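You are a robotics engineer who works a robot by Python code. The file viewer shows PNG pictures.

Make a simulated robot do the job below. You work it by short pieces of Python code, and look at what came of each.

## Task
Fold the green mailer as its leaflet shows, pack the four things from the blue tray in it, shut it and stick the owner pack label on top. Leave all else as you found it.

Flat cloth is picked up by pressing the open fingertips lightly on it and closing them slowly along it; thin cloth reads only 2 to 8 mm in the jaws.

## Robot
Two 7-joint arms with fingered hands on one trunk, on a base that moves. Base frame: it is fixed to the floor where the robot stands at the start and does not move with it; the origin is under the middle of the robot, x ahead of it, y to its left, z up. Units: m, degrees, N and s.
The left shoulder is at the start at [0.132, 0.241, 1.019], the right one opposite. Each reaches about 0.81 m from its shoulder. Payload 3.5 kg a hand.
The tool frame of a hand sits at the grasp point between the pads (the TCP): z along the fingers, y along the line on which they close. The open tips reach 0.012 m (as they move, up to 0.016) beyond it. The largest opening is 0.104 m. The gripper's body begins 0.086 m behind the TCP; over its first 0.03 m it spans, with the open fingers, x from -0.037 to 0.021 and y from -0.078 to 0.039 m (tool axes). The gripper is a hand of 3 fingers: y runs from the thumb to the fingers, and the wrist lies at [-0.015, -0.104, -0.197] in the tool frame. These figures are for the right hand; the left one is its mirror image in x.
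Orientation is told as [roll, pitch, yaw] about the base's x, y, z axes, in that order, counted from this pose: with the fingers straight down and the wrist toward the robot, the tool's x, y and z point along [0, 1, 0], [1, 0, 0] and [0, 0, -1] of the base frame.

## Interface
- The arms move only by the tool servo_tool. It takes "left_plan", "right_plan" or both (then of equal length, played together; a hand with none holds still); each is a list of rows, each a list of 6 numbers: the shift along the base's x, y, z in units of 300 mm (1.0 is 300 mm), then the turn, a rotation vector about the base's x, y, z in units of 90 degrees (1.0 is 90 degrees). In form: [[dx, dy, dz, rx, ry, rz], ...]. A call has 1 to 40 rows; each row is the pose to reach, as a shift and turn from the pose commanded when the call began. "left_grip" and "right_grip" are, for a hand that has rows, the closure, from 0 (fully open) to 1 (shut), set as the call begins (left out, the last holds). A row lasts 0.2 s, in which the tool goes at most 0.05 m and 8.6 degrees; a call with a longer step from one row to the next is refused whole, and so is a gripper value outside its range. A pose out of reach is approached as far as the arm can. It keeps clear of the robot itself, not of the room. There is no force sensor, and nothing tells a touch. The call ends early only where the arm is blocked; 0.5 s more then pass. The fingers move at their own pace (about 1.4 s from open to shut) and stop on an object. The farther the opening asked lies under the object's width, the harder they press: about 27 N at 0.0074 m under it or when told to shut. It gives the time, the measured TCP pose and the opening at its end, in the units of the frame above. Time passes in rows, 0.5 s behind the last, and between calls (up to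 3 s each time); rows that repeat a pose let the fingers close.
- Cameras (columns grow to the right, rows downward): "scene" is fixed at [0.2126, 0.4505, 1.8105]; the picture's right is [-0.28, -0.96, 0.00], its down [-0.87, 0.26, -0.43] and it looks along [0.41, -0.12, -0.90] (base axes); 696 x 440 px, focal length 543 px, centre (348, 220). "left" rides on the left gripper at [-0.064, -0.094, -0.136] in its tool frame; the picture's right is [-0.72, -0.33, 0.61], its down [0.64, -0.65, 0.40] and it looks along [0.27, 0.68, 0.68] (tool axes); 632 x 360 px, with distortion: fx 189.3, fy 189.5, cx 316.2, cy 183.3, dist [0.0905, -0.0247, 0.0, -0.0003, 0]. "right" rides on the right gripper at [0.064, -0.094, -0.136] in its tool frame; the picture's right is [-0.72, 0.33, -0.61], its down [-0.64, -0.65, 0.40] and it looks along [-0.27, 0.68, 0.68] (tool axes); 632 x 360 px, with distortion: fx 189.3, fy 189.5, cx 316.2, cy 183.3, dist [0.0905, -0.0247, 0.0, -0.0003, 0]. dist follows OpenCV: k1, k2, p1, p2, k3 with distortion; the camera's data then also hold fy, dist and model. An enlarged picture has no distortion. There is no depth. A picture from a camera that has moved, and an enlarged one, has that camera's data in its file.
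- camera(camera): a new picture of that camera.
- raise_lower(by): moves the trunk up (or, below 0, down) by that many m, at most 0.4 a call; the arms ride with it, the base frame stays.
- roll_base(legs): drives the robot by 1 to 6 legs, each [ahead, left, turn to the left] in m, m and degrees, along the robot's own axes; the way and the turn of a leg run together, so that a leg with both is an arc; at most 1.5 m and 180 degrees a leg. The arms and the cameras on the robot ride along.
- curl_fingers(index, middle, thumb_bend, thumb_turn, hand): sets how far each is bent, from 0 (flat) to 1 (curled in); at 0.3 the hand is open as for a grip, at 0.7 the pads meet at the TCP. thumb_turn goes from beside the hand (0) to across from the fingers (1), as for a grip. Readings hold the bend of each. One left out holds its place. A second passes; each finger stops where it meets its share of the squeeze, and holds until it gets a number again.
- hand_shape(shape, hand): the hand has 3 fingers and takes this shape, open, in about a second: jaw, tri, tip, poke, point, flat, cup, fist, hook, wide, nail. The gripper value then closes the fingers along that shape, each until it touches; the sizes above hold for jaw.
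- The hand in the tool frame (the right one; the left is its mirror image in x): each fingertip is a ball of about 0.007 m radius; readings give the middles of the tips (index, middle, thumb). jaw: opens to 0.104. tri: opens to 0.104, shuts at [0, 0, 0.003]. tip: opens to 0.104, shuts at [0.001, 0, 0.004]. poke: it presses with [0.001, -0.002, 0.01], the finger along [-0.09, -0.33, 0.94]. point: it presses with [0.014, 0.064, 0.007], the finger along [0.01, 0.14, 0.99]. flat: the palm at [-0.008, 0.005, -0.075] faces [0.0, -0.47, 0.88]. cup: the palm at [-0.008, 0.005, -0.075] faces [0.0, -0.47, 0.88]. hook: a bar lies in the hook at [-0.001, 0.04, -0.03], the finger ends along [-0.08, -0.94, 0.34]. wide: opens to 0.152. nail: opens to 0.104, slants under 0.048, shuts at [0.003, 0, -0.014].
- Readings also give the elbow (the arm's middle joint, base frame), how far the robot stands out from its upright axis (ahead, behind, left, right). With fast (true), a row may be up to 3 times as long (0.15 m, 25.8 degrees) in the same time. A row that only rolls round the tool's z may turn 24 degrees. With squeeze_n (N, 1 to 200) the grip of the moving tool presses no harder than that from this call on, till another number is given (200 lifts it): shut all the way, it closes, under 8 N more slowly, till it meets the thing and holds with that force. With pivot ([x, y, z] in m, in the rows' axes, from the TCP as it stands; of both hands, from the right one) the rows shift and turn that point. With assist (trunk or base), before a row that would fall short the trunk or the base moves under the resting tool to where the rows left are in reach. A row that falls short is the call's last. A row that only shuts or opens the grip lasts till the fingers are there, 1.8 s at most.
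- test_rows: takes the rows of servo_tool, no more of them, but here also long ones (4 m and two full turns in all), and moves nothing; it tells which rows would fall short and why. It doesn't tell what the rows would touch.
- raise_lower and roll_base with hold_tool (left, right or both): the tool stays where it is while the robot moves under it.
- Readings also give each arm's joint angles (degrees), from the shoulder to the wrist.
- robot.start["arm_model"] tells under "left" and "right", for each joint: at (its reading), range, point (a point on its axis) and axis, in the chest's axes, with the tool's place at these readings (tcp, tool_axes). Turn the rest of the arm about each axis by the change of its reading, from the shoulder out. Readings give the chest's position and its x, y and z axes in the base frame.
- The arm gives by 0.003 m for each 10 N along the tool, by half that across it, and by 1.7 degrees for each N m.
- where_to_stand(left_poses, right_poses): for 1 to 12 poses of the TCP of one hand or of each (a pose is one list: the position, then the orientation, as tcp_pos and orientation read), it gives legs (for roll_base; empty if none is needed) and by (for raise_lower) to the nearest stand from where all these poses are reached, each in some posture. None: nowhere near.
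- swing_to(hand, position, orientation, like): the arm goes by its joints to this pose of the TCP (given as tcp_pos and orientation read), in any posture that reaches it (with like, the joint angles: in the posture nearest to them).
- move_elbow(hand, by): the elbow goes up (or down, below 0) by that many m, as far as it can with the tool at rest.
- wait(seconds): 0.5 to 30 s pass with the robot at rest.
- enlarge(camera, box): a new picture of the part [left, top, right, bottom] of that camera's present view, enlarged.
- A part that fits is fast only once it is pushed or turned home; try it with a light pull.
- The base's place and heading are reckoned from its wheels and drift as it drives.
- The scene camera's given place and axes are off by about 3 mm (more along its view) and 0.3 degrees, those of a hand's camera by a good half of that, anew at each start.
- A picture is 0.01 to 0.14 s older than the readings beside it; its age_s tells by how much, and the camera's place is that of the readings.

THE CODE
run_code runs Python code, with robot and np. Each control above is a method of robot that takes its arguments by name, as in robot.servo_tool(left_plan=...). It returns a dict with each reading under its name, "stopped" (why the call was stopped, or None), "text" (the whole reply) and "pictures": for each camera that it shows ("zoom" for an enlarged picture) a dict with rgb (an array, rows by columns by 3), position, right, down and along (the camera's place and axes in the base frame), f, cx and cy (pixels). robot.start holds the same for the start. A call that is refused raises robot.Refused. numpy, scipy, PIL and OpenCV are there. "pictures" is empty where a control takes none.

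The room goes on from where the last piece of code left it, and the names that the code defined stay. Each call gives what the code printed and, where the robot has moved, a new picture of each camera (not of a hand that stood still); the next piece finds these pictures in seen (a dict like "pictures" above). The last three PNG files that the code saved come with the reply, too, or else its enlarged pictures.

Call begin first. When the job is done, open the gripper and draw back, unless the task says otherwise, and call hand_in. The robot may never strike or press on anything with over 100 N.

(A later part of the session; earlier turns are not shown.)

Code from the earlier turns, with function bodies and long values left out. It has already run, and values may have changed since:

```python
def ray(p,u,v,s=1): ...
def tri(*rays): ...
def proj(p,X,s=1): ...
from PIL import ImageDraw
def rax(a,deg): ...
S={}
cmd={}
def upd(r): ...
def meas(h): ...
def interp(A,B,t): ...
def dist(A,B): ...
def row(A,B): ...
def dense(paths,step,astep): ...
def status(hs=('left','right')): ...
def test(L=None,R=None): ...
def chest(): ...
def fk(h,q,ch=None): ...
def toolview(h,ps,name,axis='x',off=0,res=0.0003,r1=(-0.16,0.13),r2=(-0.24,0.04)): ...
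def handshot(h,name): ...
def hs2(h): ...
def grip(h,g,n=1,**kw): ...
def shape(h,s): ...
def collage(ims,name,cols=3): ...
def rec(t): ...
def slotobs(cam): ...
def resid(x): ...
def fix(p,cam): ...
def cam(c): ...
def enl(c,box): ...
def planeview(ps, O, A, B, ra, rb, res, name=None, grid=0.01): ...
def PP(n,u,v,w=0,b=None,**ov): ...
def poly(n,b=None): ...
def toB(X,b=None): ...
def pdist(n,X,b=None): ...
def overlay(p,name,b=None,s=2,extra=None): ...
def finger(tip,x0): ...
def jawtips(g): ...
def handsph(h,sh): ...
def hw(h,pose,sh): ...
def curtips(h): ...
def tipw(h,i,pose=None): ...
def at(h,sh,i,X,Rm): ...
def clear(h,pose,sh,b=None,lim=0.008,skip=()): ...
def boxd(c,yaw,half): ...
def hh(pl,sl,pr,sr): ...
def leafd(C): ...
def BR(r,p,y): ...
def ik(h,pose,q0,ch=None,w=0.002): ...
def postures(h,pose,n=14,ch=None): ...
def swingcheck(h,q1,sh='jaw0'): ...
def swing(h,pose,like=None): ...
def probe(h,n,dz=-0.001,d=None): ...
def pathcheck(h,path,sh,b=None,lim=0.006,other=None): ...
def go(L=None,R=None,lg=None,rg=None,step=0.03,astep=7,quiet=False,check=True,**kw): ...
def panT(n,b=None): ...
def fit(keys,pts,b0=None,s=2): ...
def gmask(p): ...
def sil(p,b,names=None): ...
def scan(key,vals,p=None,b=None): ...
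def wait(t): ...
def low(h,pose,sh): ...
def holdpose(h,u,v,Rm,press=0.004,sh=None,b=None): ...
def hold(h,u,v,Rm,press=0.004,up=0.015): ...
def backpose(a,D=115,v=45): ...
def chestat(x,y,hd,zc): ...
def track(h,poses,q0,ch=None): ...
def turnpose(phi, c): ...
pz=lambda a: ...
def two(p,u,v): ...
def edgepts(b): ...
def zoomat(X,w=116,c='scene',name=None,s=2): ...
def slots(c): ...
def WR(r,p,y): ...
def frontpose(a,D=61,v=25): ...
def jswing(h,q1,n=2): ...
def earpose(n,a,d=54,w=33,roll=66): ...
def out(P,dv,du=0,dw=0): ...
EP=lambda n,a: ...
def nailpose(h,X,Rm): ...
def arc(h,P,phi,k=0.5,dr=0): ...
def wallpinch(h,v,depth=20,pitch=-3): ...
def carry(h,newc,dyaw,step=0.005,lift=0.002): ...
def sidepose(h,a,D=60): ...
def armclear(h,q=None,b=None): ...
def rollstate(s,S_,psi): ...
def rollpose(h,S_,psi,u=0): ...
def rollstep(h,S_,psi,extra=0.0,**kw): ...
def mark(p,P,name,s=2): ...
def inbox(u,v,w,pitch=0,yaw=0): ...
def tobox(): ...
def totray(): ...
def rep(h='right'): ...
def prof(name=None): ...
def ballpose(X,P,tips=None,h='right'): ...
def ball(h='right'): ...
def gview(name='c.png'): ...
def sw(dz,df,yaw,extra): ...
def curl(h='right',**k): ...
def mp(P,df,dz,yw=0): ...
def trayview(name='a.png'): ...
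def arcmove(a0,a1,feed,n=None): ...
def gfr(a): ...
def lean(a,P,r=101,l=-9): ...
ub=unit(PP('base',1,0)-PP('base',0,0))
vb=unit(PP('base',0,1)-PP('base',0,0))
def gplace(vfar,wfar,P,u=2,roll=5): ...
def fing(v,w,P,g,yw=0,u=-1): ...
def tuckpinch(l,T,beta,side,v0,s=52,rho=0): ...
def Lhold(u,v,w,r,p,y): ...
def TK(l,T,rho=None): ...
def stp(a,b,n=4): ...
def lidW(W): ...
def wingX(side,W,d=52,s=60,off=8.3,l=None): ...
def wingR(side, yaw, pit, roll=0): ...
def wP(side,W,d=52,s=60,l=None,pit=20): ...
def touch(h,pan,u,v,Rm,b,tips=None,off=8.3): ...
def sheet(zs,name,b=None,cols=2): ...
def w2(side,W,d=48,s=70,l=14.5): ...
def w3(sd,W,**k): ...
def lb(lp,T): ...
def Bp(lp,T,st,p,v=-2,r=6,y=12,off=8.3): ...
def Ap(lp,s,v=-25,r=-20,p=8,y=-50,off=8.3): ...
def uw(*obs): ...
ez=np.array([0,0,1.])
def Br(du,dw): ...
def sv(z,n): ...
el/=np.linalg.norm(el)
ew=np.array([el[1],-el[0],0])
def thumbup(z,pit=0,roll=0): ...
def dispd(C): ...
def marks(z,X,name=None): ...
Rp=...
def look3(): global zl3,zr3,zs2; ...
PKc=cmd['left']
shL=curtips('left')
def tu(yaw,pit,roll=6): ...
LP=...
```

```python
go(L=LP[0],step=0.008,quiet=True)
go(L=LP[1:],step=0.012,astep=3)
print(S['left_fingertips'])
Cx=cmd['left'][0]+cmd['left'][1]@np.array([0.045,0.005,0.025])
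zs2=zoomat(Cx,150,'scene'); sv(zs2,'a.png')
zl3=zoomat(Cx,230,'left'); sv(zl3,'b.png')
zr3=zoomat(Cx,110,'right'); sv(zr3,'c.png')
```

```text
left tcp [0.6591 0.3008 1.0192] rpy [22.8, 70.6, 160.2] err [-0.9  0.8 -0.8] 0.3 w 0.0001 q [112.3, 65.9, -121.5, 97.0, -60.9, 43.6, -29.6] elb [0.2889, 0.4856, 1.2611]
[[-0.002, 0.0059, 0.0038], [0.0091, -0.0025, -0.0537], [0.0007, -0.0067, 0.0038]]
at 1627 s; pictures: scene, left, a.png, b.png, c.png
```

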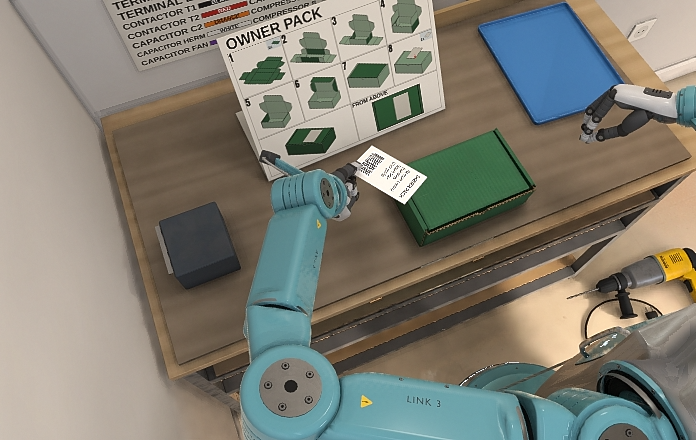

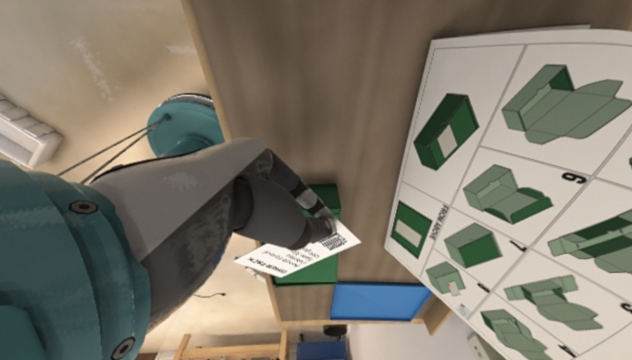

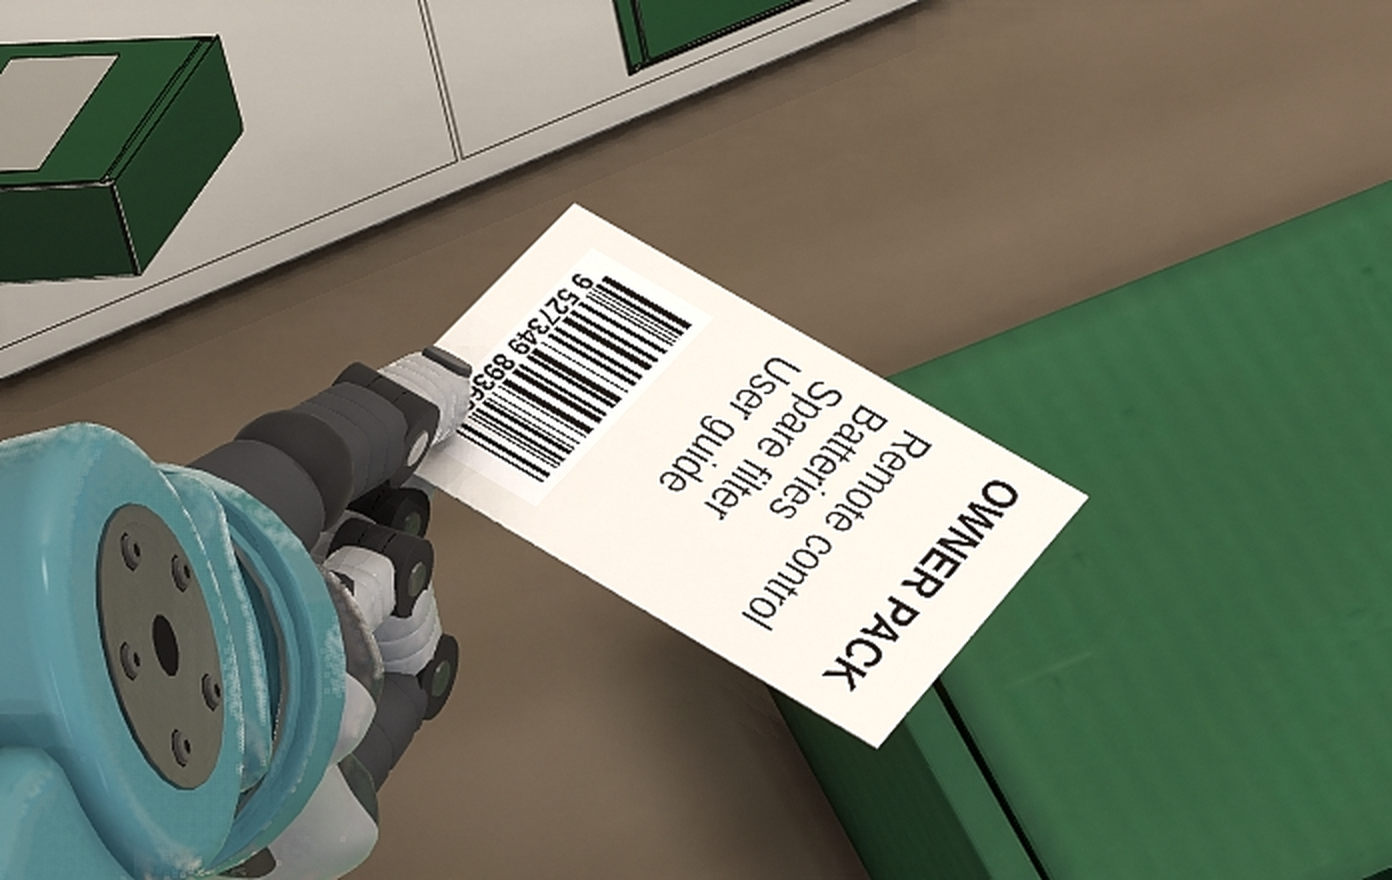

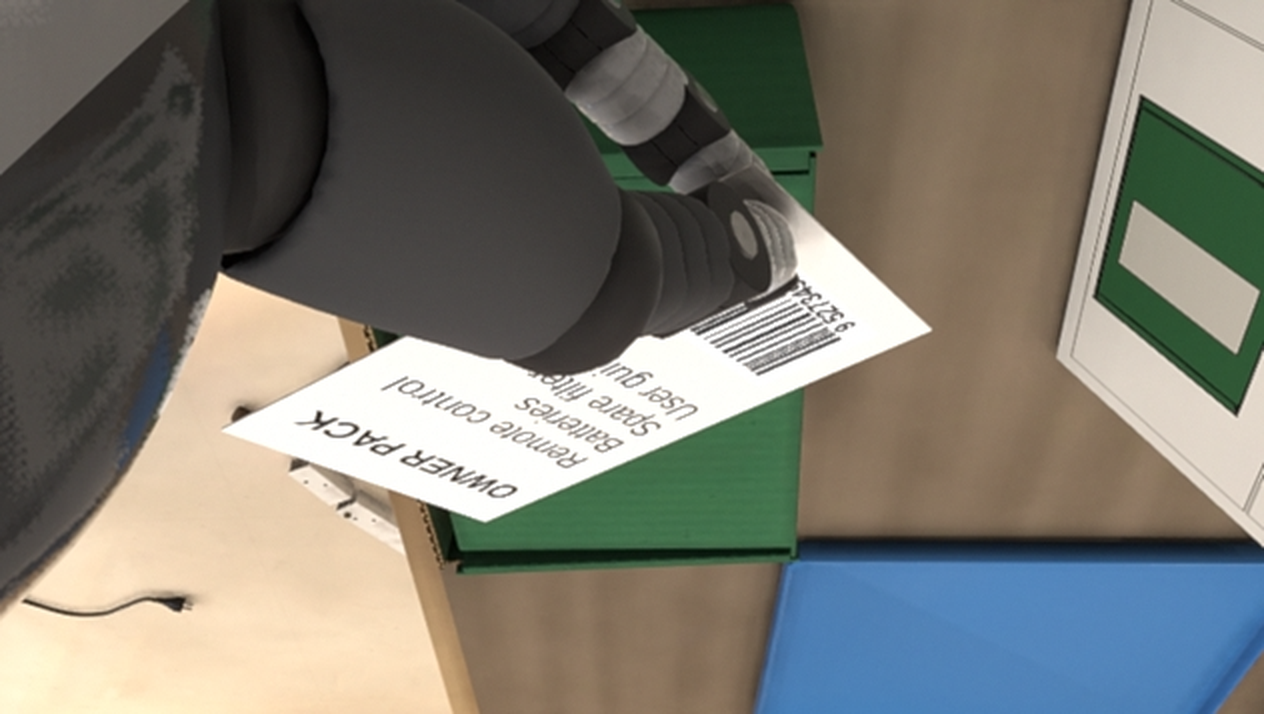

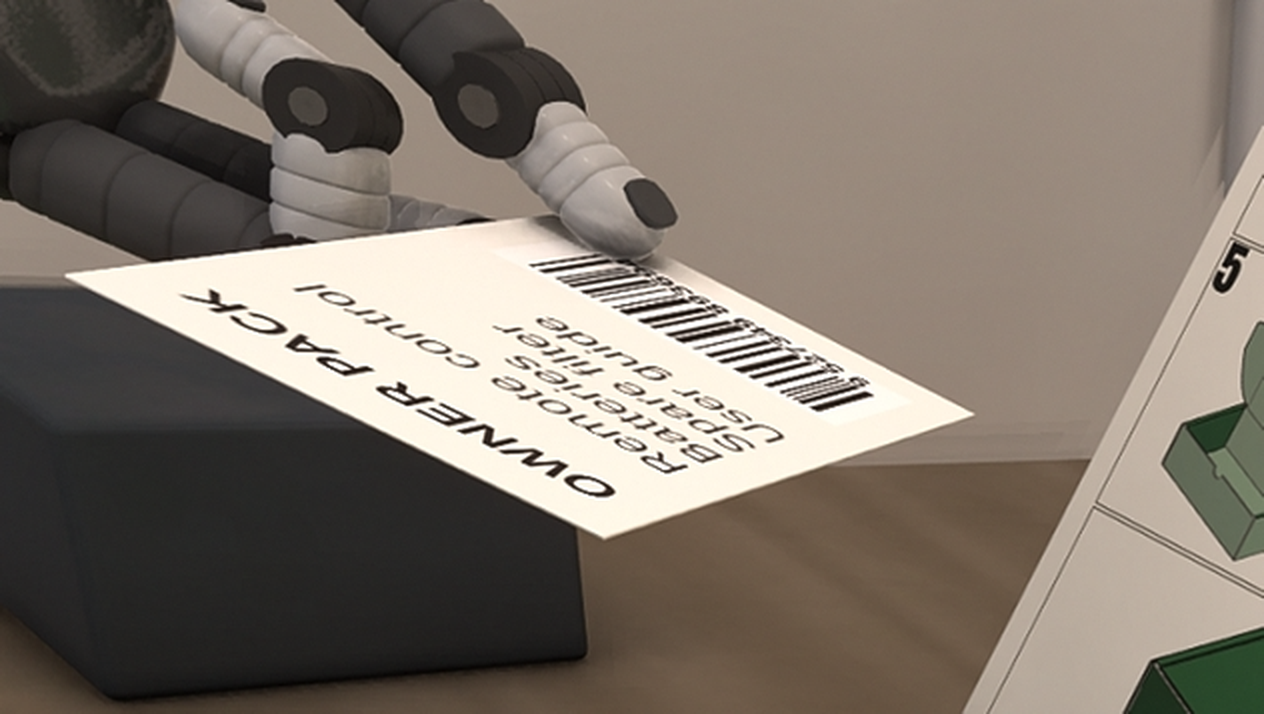

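```python
LM=np.array([[0.0572,0.0381,0],[-0.0572,0.0381,0],[-0.0572,-0.0381,0],[0.0572,-0.0381,0]])  # a=toward barcode, b=toward far edge
def fitlab(obs):
    X={}
    for k in set(o[0] for o in obs):
        rs=[ray(p_,x,y,2) for kk,p_,x,y in obs if kk==k]
        if len(rs)>1: X[k],e=tri(*rs); print(k,X[k].round(4),e)
    a=X[0]-X[1]; a/=np.linalg.norm(a); b=X[1]-X[2]; print('sides',np.linalg.norm(X[0]-X[1]).round(4),np.linalg.norm(b).round(4)); b-=a*(a@b); b/=np.linalg.norm(b)
    c=(X[0]+X[2])/2; c+= (np.mean([X[k]-(c+LM[k,0]*a+LM[k,1]*b) for k in X],0))
    return c,a,b
lc,la,lb_=fitlab([(0,zs2,575,203),(1,zs2,1089,496),(2,zs2,877,748),(0,zl3,933,328),(1,zl3,486,522),(2,zl3,222,431),(0,zr3,975,414),(1,zr3,605,539),(2,zr3,64,275)])
Pm_,Rm_=meas('left'); IH=(Rm_.T@(lc-Pm_),Rm_.T@la,Rm_.T@lb_); print(IH)
print('pinch in label',(np.array([-0.0006,-0.0004,0.0038])-IH[0])@np.c_[IH[1],IH[2],np.cross(IH[2],IH[1])])
zb=enl('scene',[375,115,555,255]); sv(zb,'a.png')
zbr=zoomat(PP('base',0,0,65),200,'right'); sv(zbr,'b.png')
```

```text
0 [0.7078 0.2549 1.0046] [0.0006, 0.0015, 0.001]
1 [0.6177 0.1847 1.008 ] [0.0005, 0.0014, 0.001]
2 [0.5721 0.2441 1.0251] [0.0004, 0.0011, 0.0009]
sides 0.1142 0.0768
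(array([0.0502, 0.0043, 0.0221]), array([-0.978 , -0.1491,  0.146 ]), array([ 0.1567, -0.0628,  0.9856]))
pinch in label [ 0.0477 -0.0257 -0.0008]
at 1627 s; pictures: a.png, b.png
```

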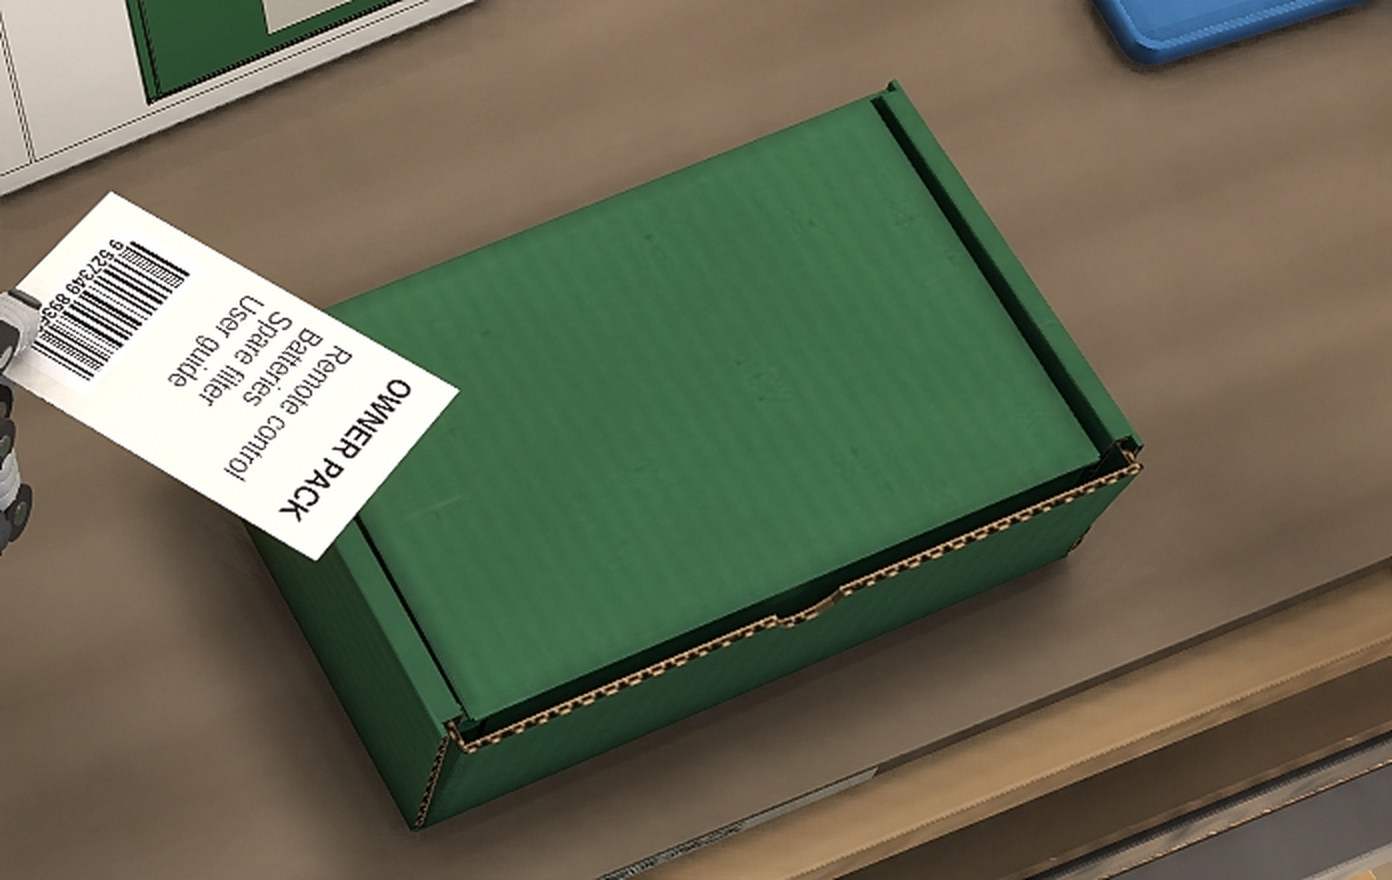

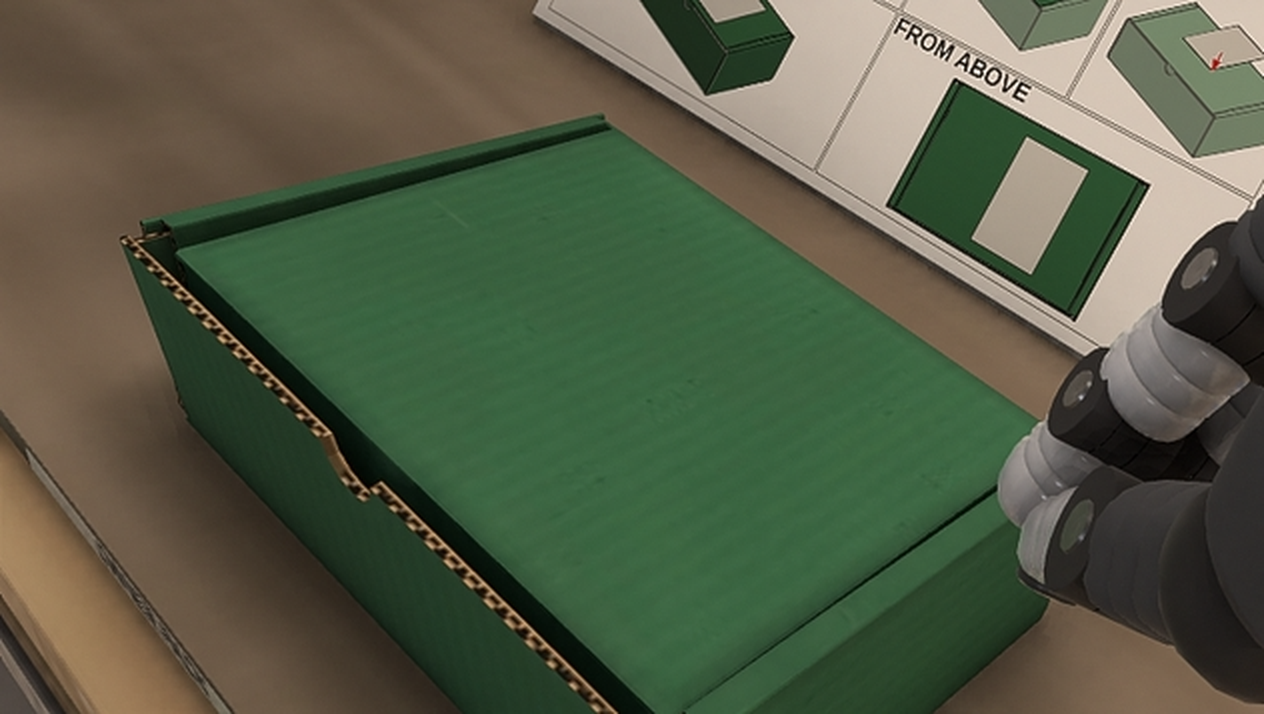

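```python
K={}
for nm,rs in [('FL',[(zb,468,720),(zbr,177,254)]),('BL',[(zb,264,341),(zbr,608,127)]),('FR',[(zb,1101,458),(zl3,458,552)]),('BR',[(zb,872,100),(zl3,789,549)]),('wallFL',[(zb,464,750),(zbr,122,239)]),('wallFR',[(zb,1140,466),(zl3,440,567)]),('notchL',[(zb,777,620),(zbr,328,433)]),('notchR',[(zb,841,592),(zbr,376,486)])]:
    X,e=tri(*[ray(p_,x,y,2) for p_,x,y in rs]); K[nm]=X; print(nm,toB(X).round(1),e)
```

```text
FL [  66.3 -105.7   67.1] [0.0006, 0.0006]
BL [ -71.5 -108.1   73.4] [0.0, 0.0]
FR [ 64.2 109.7  69.2] [0.0014, 0.0014]
BR [-75.3 108.1  73.6] [0.0015, 0.0015]
wallFL [  76.1 -112.5   71.6] [0.0006, 0.0006]
wallFR [ 72.3 117.7  71.4] [0.0018, 0.0018]
notchL [73.7 -8.  71.9] [0.0001, 0.0001]
notchR [73.3 14.4 71. ] [0.0005, 0.0005]
at 1627 s; pictures: none, as the robot has not moved
```

```python
def Bw(u,v,w): return PP('base',u,v,w)
U=ub+vb*0.0139-ez*0.0397; U/=np.linalg.norm(U); V=vb-ub*0.0139; V-=U*(U@V); V/=np.linalg.norm(V); Nn=np.cross(U,V); 
if Nn[2]<0: Nn=-Nn
TC=Bw(-3.5,21.3,70.7)
def labpose(phi,gap=0,du=0,dv=0,ih=None):
    ih=ih or IH; c_,s_=np.cos(np.radians(phi)),np.sin(np.radians(phi))
    a=-U; b=V*c_-Nn*s_; edge=TC+V*(0.0381+dv)+U*du+Nn*gap; c=edge-b*0.0381
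    Rm=np.c_[a,b,np.cross(a,b)]@np.c_[ih[1],ih[2],np.cross(ih[1],ih[2])].T
    return (c-Rm@ih[0],Rm)
def lidclear(h,P,sh):
    N,C,Rr=hw(h,P,sh); d=(C-TC)@Nn-Rr; return {str(k):round(float(d[N==k].min()*1000),1) for k in set(N) if d[N==k].min()<0.03}
for phi in (22,25,28):
    P=labpose(phi); print(phi,toB(P[0]).round(),lidclear('left',P,shL),clear('left',P,shL,lim=0.01))
print(labpose(25)[1].round(2))
hv=labpose(26,0.02)
LP=[(np.array([0.68,0.18,1.0]),labpose(22)[1]@rax([0,1,0],0)),hv]
LP[0]=interp(cmd['left'],hv,0.6); LP[0]=(LP[0][0]+ez*0.03,LP[0][1])
pathcheck('left',LP,shL,lim=0.015,other='jaw1')
print(test(L=LP+[labpose(26)]))
for t in track('left',LP+[labpose(26)],S['left_joint angles']): print(t)
```

```text
22 [-49.  -4.  97.] {'idxT': 10.0, 'idx': 4.2, 'palm': 27.0, 'mid': 10.8, 'thT': 20.9} {('lid', 'idxT'): 9, ('lid', 'idx'): 3, ('lid', 'mid'): 10}
25 [-49.  -3. 100.] {'idxT': 13.2, 'idx': 9.6, 'mid': 15.8, 'thT': 23.8} {('lid', 'idx'): 9}
28 [-48.  -1. 104.] {'idxT': 16.4, 'idx': 13.7, 'mid': 20.8, 'thT': 26.6} {}
[[-0.95 -0.17  0.27]
 [-0.32  0.46 -0.83]
 [ 0.02 -0.87 -0.49]]
left clear: {} (203, 'thT', 'idxT')
every row is in reach
left fingertips at the last pose, as now bent (base frame): [[0.693, 0.095, 0.929], [0.668, 0.136, 0.966], [0.693, 0.09, 0.939]]
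(array([ 95.,  50., -97.,  93., -77.,  58., -25.]), 0.0, 50)
(array([ 86.,  33., -91.,  82., -85.,  63., -31.]), 0.0, 52)
(array([ 82.,  33., -88.,  80., -88.,  63., -32.]), 0.0, 52)
at 1627 s; pictures: scene
```

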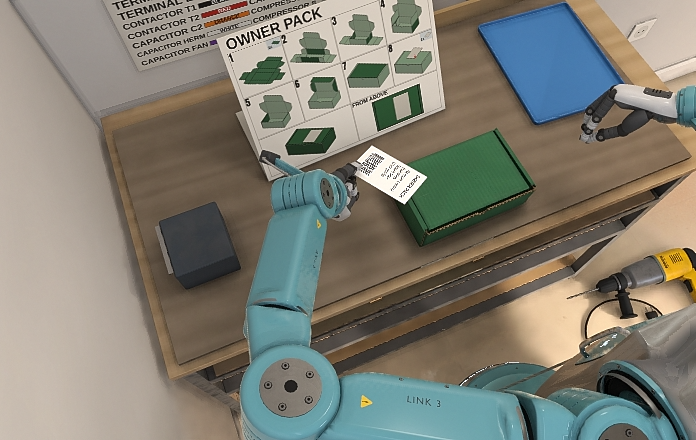

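```python
hv=labpose(24,0.012)
Rw=Lhold(-3,135,125,20,-10,25)
pathcheck('right',[Rw],'jaw1',lim=0.02); print(hh(hv,shL,Lhold(-3,60,78,20,-10,25),'jaw1'))
go(R=Rw)
go(L=[LP[0],labpose(24,0.03),hv],step=0.01,astep=3)
TG=np.array([TC-U*LM[k,0]+V*LM[k,1] for k in range(4)])
def look4():
    global zs2,zl3,zr3
    Pm_,Rm_=meas('left'); pred=[Pm_+Rm_@(IH[0]+LM[k,0]*IH[1]+LM[k,1]*IH[2]) for k in range(4)]
    out=[]
    zs2=zoomat(TC,150,'scene'); zl3=zoomat(TC+ez*0.01,250,'left'); zr3=zoomat(TC+ez*0.01,220,'right')
    for z,n in ((zs2,'a.png'),(zl3,'b.png'),(zr3,'c.png')):
        im=marks(z,pred); d=ImageDraw.Draw(im); q=[tuple(x) for x in proj(z,TG,2)]; d.line(q+[q[0]],fill=(255,255,0),width=1); im.save(n)
look4()
```

```text
right clear: {} 
(44, 'thT', 'idx')
right tcp [ 0.6639 -0.0481  0.9631] rpy [20.0, -10.0, 31.3] err [ 3.3 -0.8  0.1] 0.1 w 0.0001 q [96.0, 41.0, -111.5, 106.1, 45.9, -25.5, 73.9] elb [0.4823, -0.424, 1.2229]
left tcp [0.6918 0.0963 0.9456] rpy [2.9, 61.9, 111.4] err [ 1.5 -0.1  0. ] 0.4 w 0.0001 q [100.2, 30.6, -117.0, 81.5, -64.2, 45.7, -38.6] elb [0.4308, 0.3635, 1.2389]
at 1634 s; pictures: scene, right, left, a.png, b.png, c.png
```

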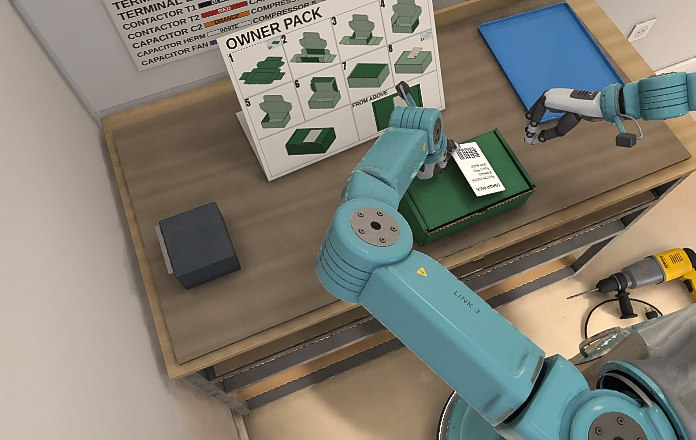

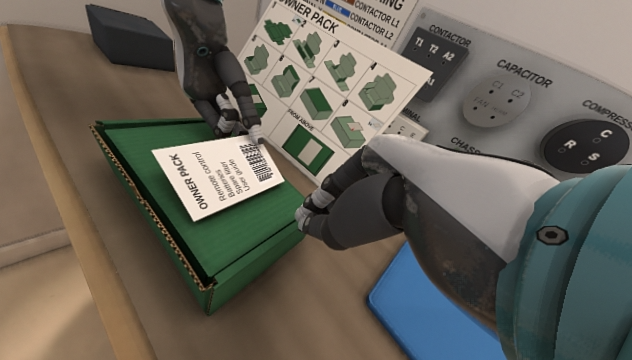

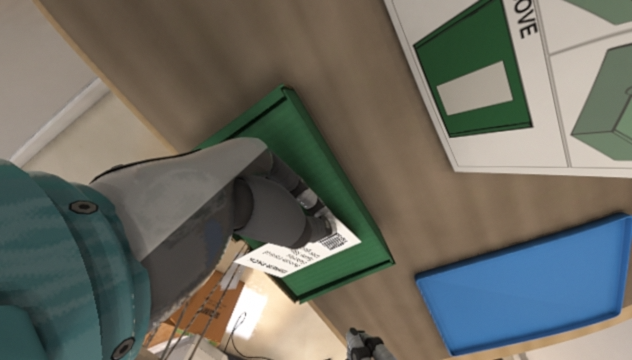

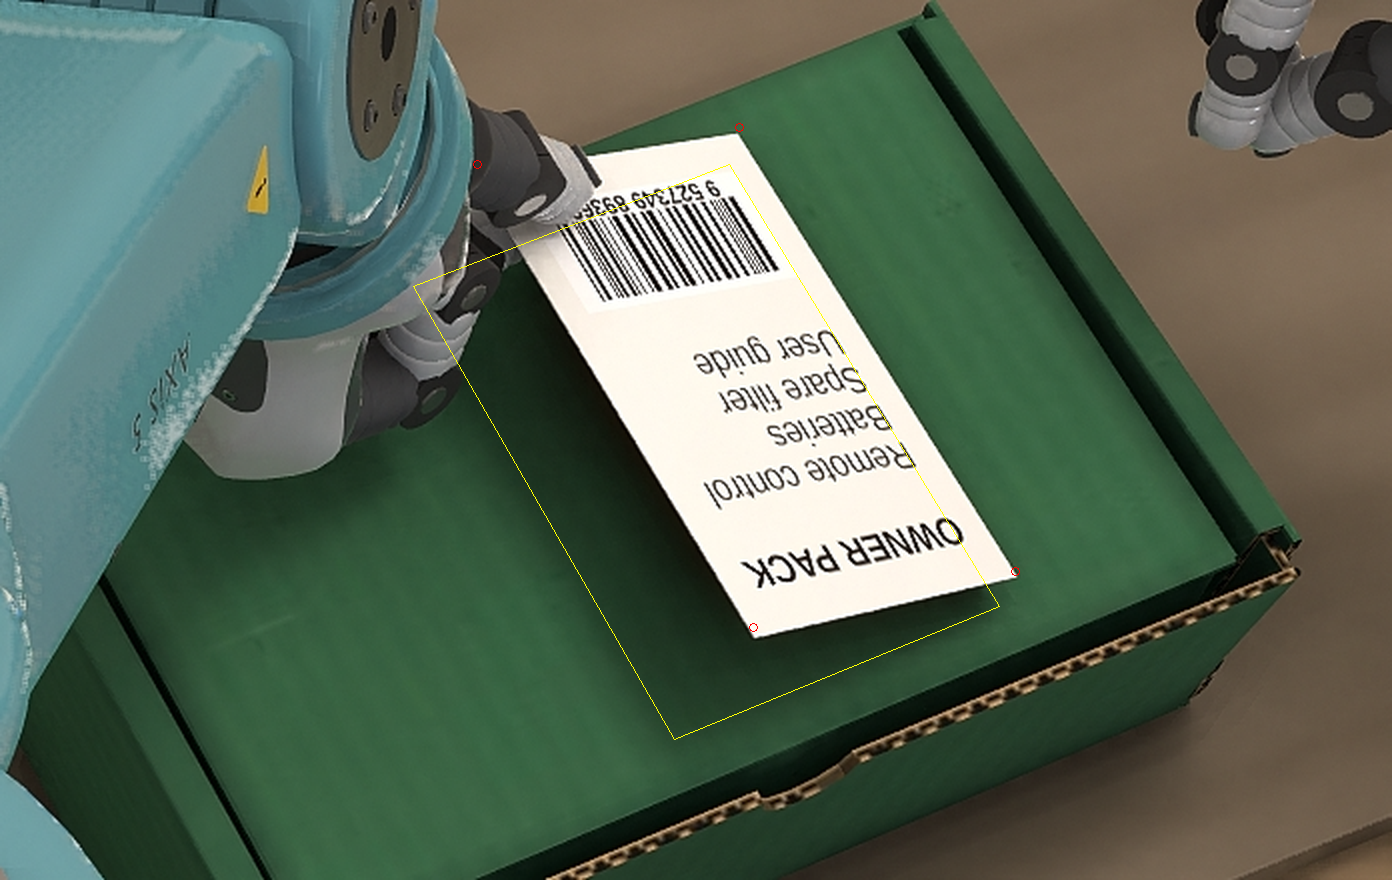

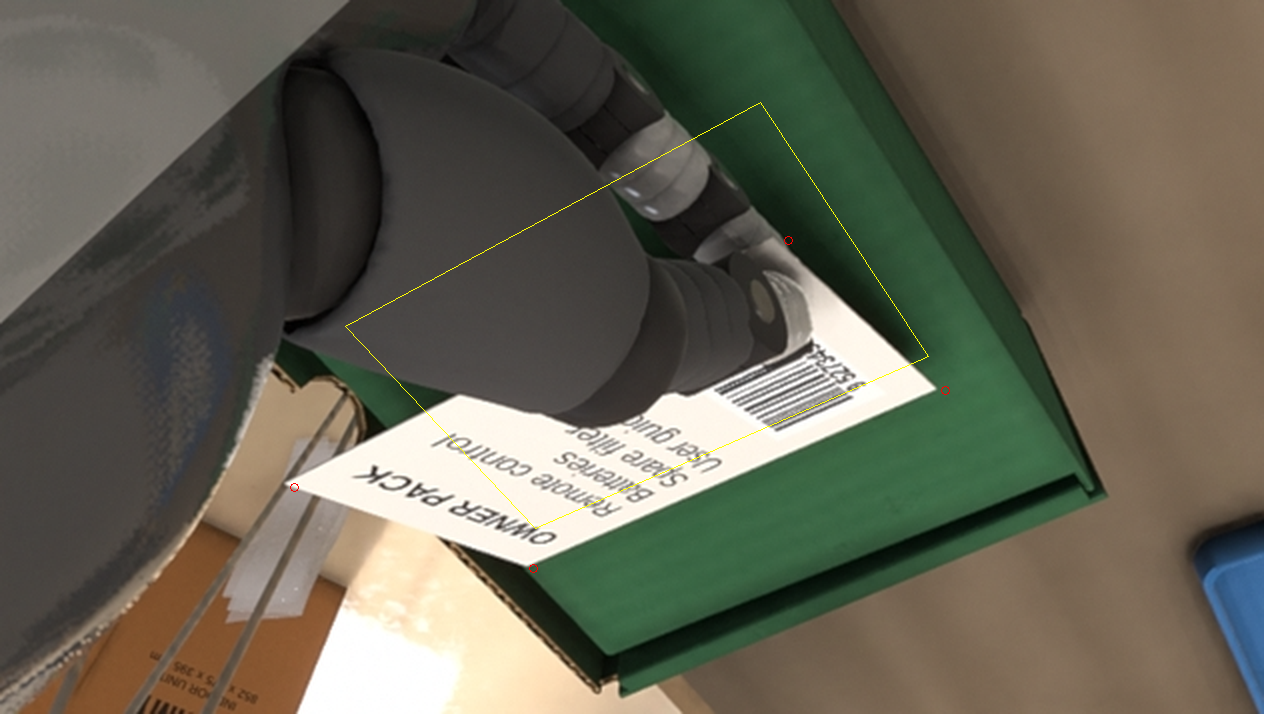

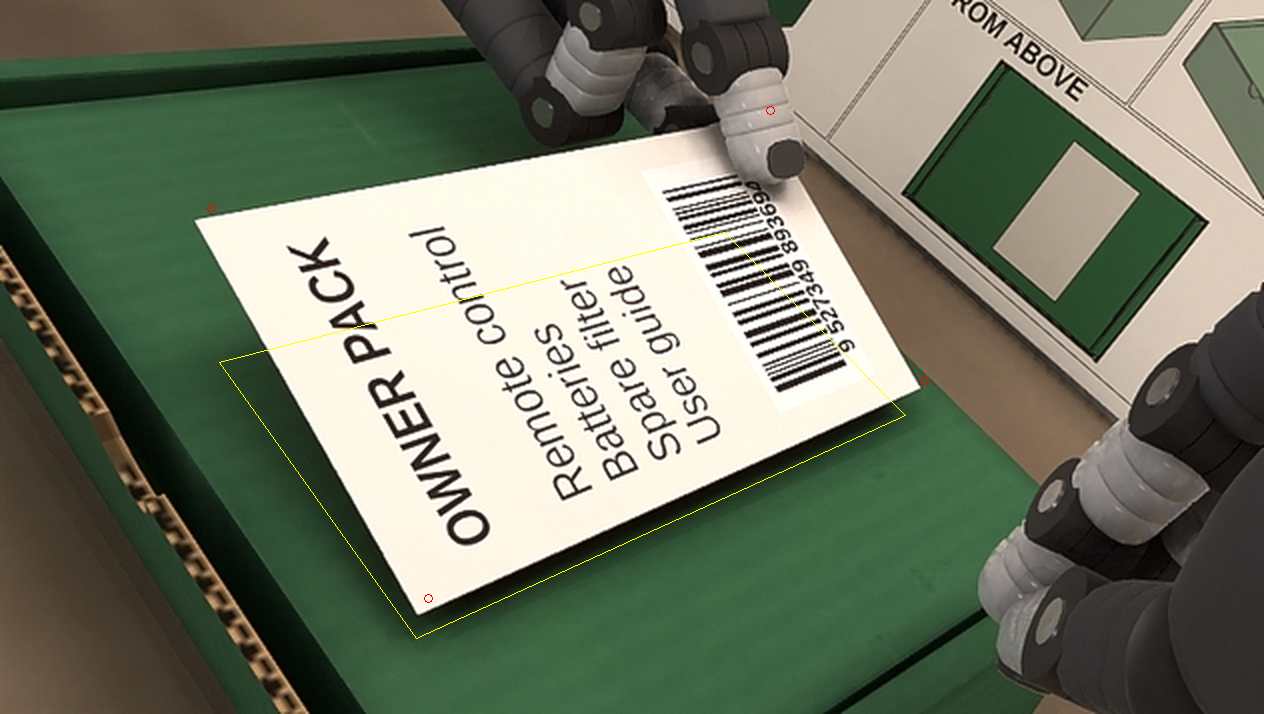

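```python
def toL(X): return (np.array([(X-TC)@U,(X-TC)@V,(X-TC)@Nn])*1000).round(1)
O=[(0,zs2,738,133),(1,zs2,1018,577),(2,zs2,755,638),(0,zl3,936,389),(1,zl3,529,568),(2,zl3,285,484),(0,zr3,920,387),(1,zr3,417,615),(2,zr3,195,220)]
lc,la,lb_=fitlab(O)
for k in range(3): print(k,toL(lc+LM[k,0]*la+LM[k,1]*lb_),'scene+left',toL(tri(*[ray(p_,x,y,2) for kk,p_,x,y in O if kk==k and p_ is not zr3])[0]))
for nm,rs in [('FR',[(zs2,1236,560),(zl3,608,656)]),('BR',[(zs2,898,36),(zl3,1075,474)])]:
    X,e=tri(*[ray(p_,x,y,2) for p_,x,y in rs]); print(nm,toL(X),e,'before',toL(K[nm]))
print(toL(K['FL']),toL(K['BL']))
```

```text
0 [0.7102 0.0363 0.9181] [0.0008, 0.0008, 0.0005]
1 [0.5964 0.0209 0.9134] [0.001, 0.0004, 0.0008]
2 [0.5857 0.0908 0.9441] [0.0007, 0.0005, 0.0006]
sides 0.115 0.077
0 [-57.4  38.   10.9] scene+left [-57.6  36.8  12.7]
1 [57.  39.4 10.7] scene+left [56.6 38.8 11.8]
2 [ 57.9 -30.4  41.2] scene+left [ 57.7 -31.4  42.2]
FR [67.8 87.7  1.3] [0.0003, 0.0003] before [68.9 87.5  1.2]
BR [-71.3  87.6   0.3] [0.0003, 0.0003] before [-70.6  87.8   0.1]
[  68.1 -127.9   -0.9] [ -69.9 -128.5   -0.1]
at 1634 s; pictures: none, as the robot has not moved
```

```python
def rotabout(P,X,axis,deg):
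    Rr_=rax(axis,deg); return (X+Rr_@(P[0]-X),Rr_@P[1])
E0=TC-U*0.0574+V*0.038+Nn*0.0109
sgn=np.sign(np.cross(Nn,U)@V)
P=rotabout(cmd['left'],E0,Nn,-0.6*sgn)
go(L=(P[0]-Nn*0.008,P[1]),step=0.003,quiet=True)
go(L=(P[0]-Nn*0.0122,P[1]),step=0.0015)
look4()
```

```text
left tcp [0.6919 0.0976 0.934 ] rpy [2.6, 61.9, 110.3] err [0.4 0.9 0.6] 0.2 w 0.0001 q [98.4, 30.1, -116.7, 79.8, -64.3, 45.6, -40.7] elb [0.4333, 0.3642, 1.2315]
at 1636 s; pictures: scene, left, a.png, b.png, c.png
```

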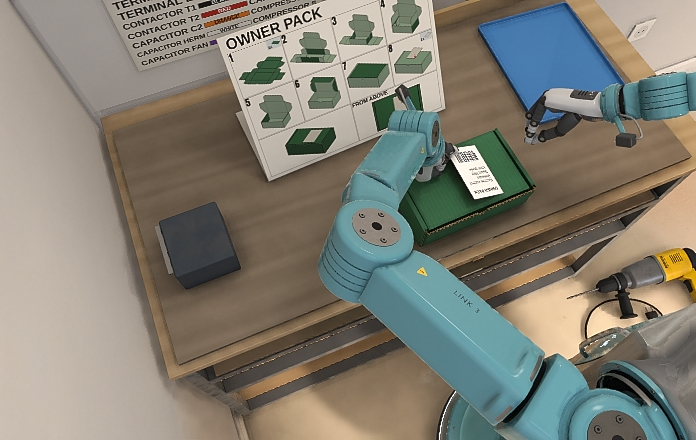

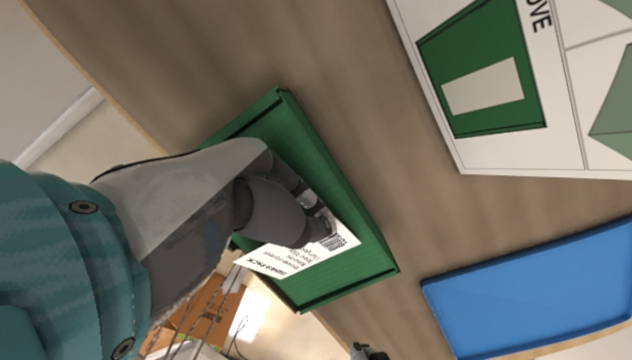

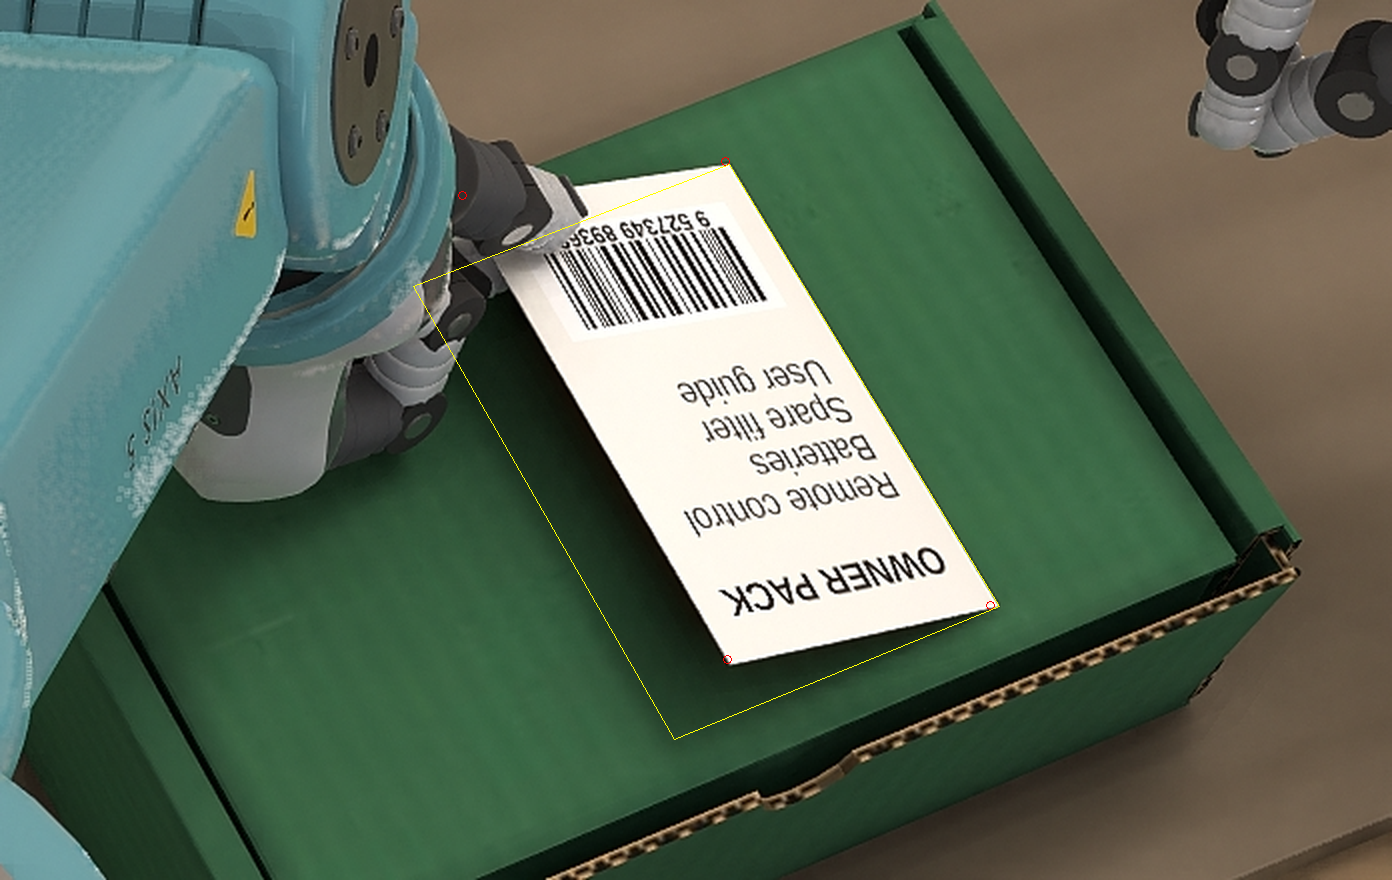

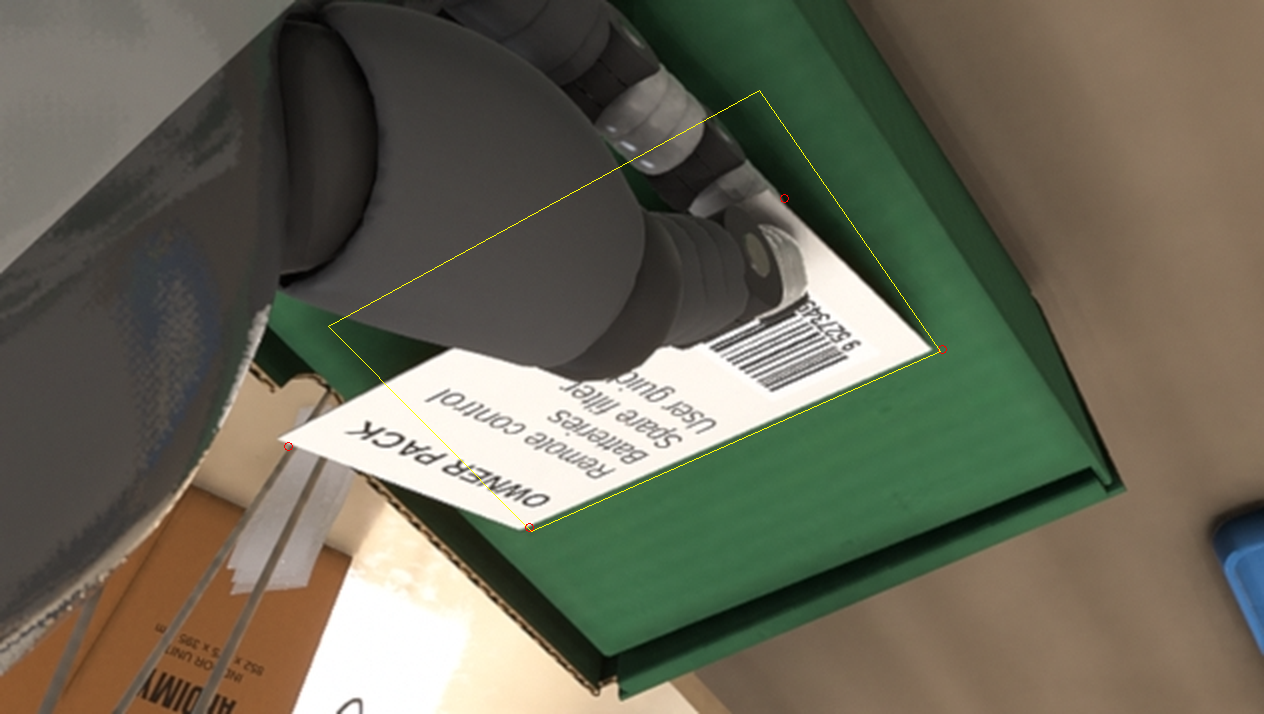

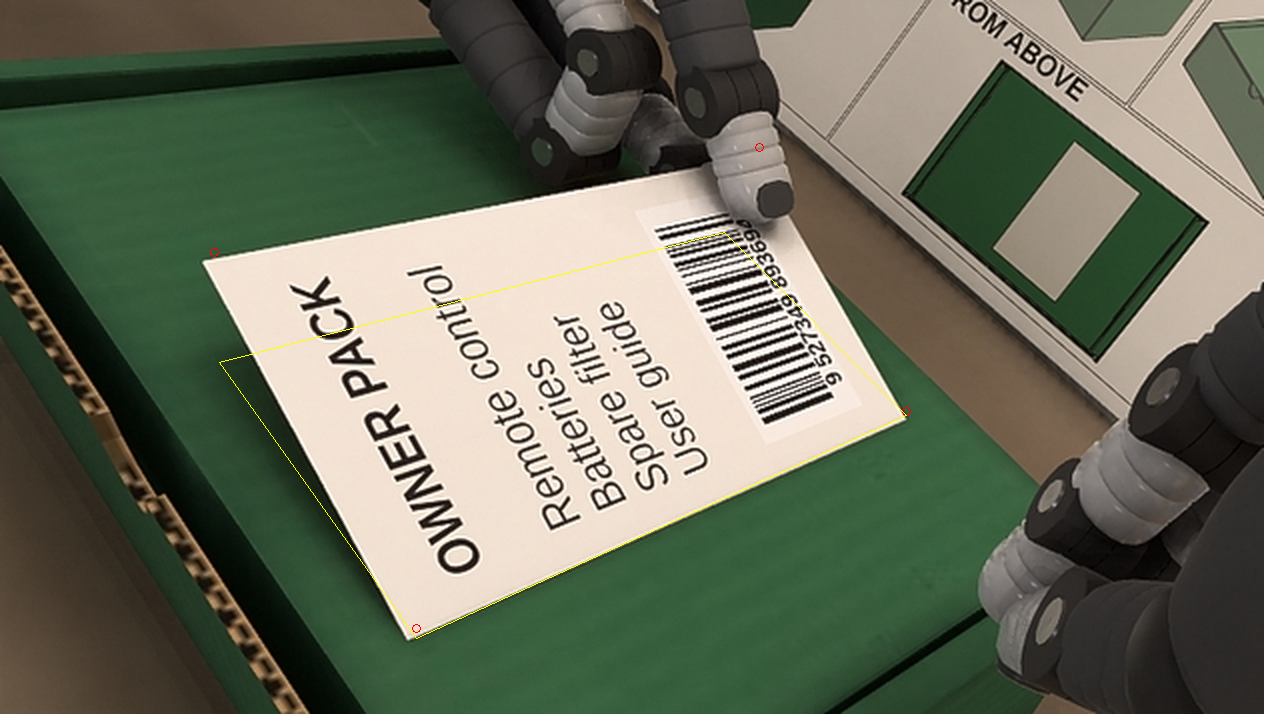

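```python
go(L=(cmd['left'][0]-Nn*0.0012+V*-0.0005,cmd['left'][1]),step=0.002,quiet=True)
RT=np.array(S['right_fingertips']); print(RT,S['left_bend'])
Rq=WR(36,0,15)
def pin(u,v,w,Rm=None):
    Rm=Rq if Rm is None else Rm
    return (TC+(U*u+V*v+Nn*w)*1e-3-Rm@RT[1],Rm)
P=pin(-5,34,9.5)
print([toL(P[0]+P[1]@t) for t in RT], hh(cmd['left'],shL,P,curtips('right')),clear('right',P,curtips('right'),lim=0.012))
N,C,Rr=hw('right',P,curtips('right')); nl=Nn*np.cos(np.radians(24))+V*np.sin(np.radians(24)); d=(C-(TC+V*0.0381))@nl-Rr; print({str(k):round(float(d[N==k].min()*1000),1) for k in set(N) if d[N==k].min()<0.02})
go(R=[pin(-5,60,40),pin(-5,35,16)],step=0.01)
def look5(extra=[]):
    global zs2,zl3,zr3
    pred=[tipw('right',i) for i in range(3)]+list(extra)
    zs2=zoomat(TC,150,'scene'); zl3=zoomat(TC+ez*0.01+V*0.02,200,'left'); zr3=zoomat(TC+ez*0.01,300,'right')
    for z,n in ((zs2,'a.png'),(zl3,'b.png'),(zr3,'c.png')):
        im=marks(z,pred); d=ImageDraw.Draw(im); q=[tuple(x) for x in proj(z,TG,2)]; d.line(q+[q[0]],fill=(255,255,0),width=1); im.save(n)
print(toL(tipw('right',1)))
look5()
```

```text
[[ 0.0063  0.0029  0.0037]
 [-0.01    0.0002  0.0032]
 [ 0.0003 -0.0032  0.0018]] [0.7, 0.98, 0.7, 1.0]
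[array([-4.7, 20.3, 18.7]), array([-5. , 34. ,  9.5]), array([-0.2, 27.6, 16.9])] (37, 'thT', 'idx') {('lid', 'idxT'): 10, ('lid', 'thT'): 8, ('lid', 'midT'): 1, ('lid', 'mid'): 6}
{'idxT': 2.3, 'idx': 7.6, 'midT': -0.5, 'th': 11.8, 'mid': 4.7, 'thT': 3.1}
right tcp [0.6568 0.0385 0.9288] rpy [36.1, 0.0, 21.3] err [ 2.  -0.3 -0.9] 0.1 w 0.0001 q [87.0, 27.6, -106.8, 92.9, 51.4, -23.5, 87.0] elb [0.5067, -0.3581, 1.1833]
[-6.9 35.5 15.1]
at 1639 s; pictures: scene, right, a.png, b.png, c.png
```

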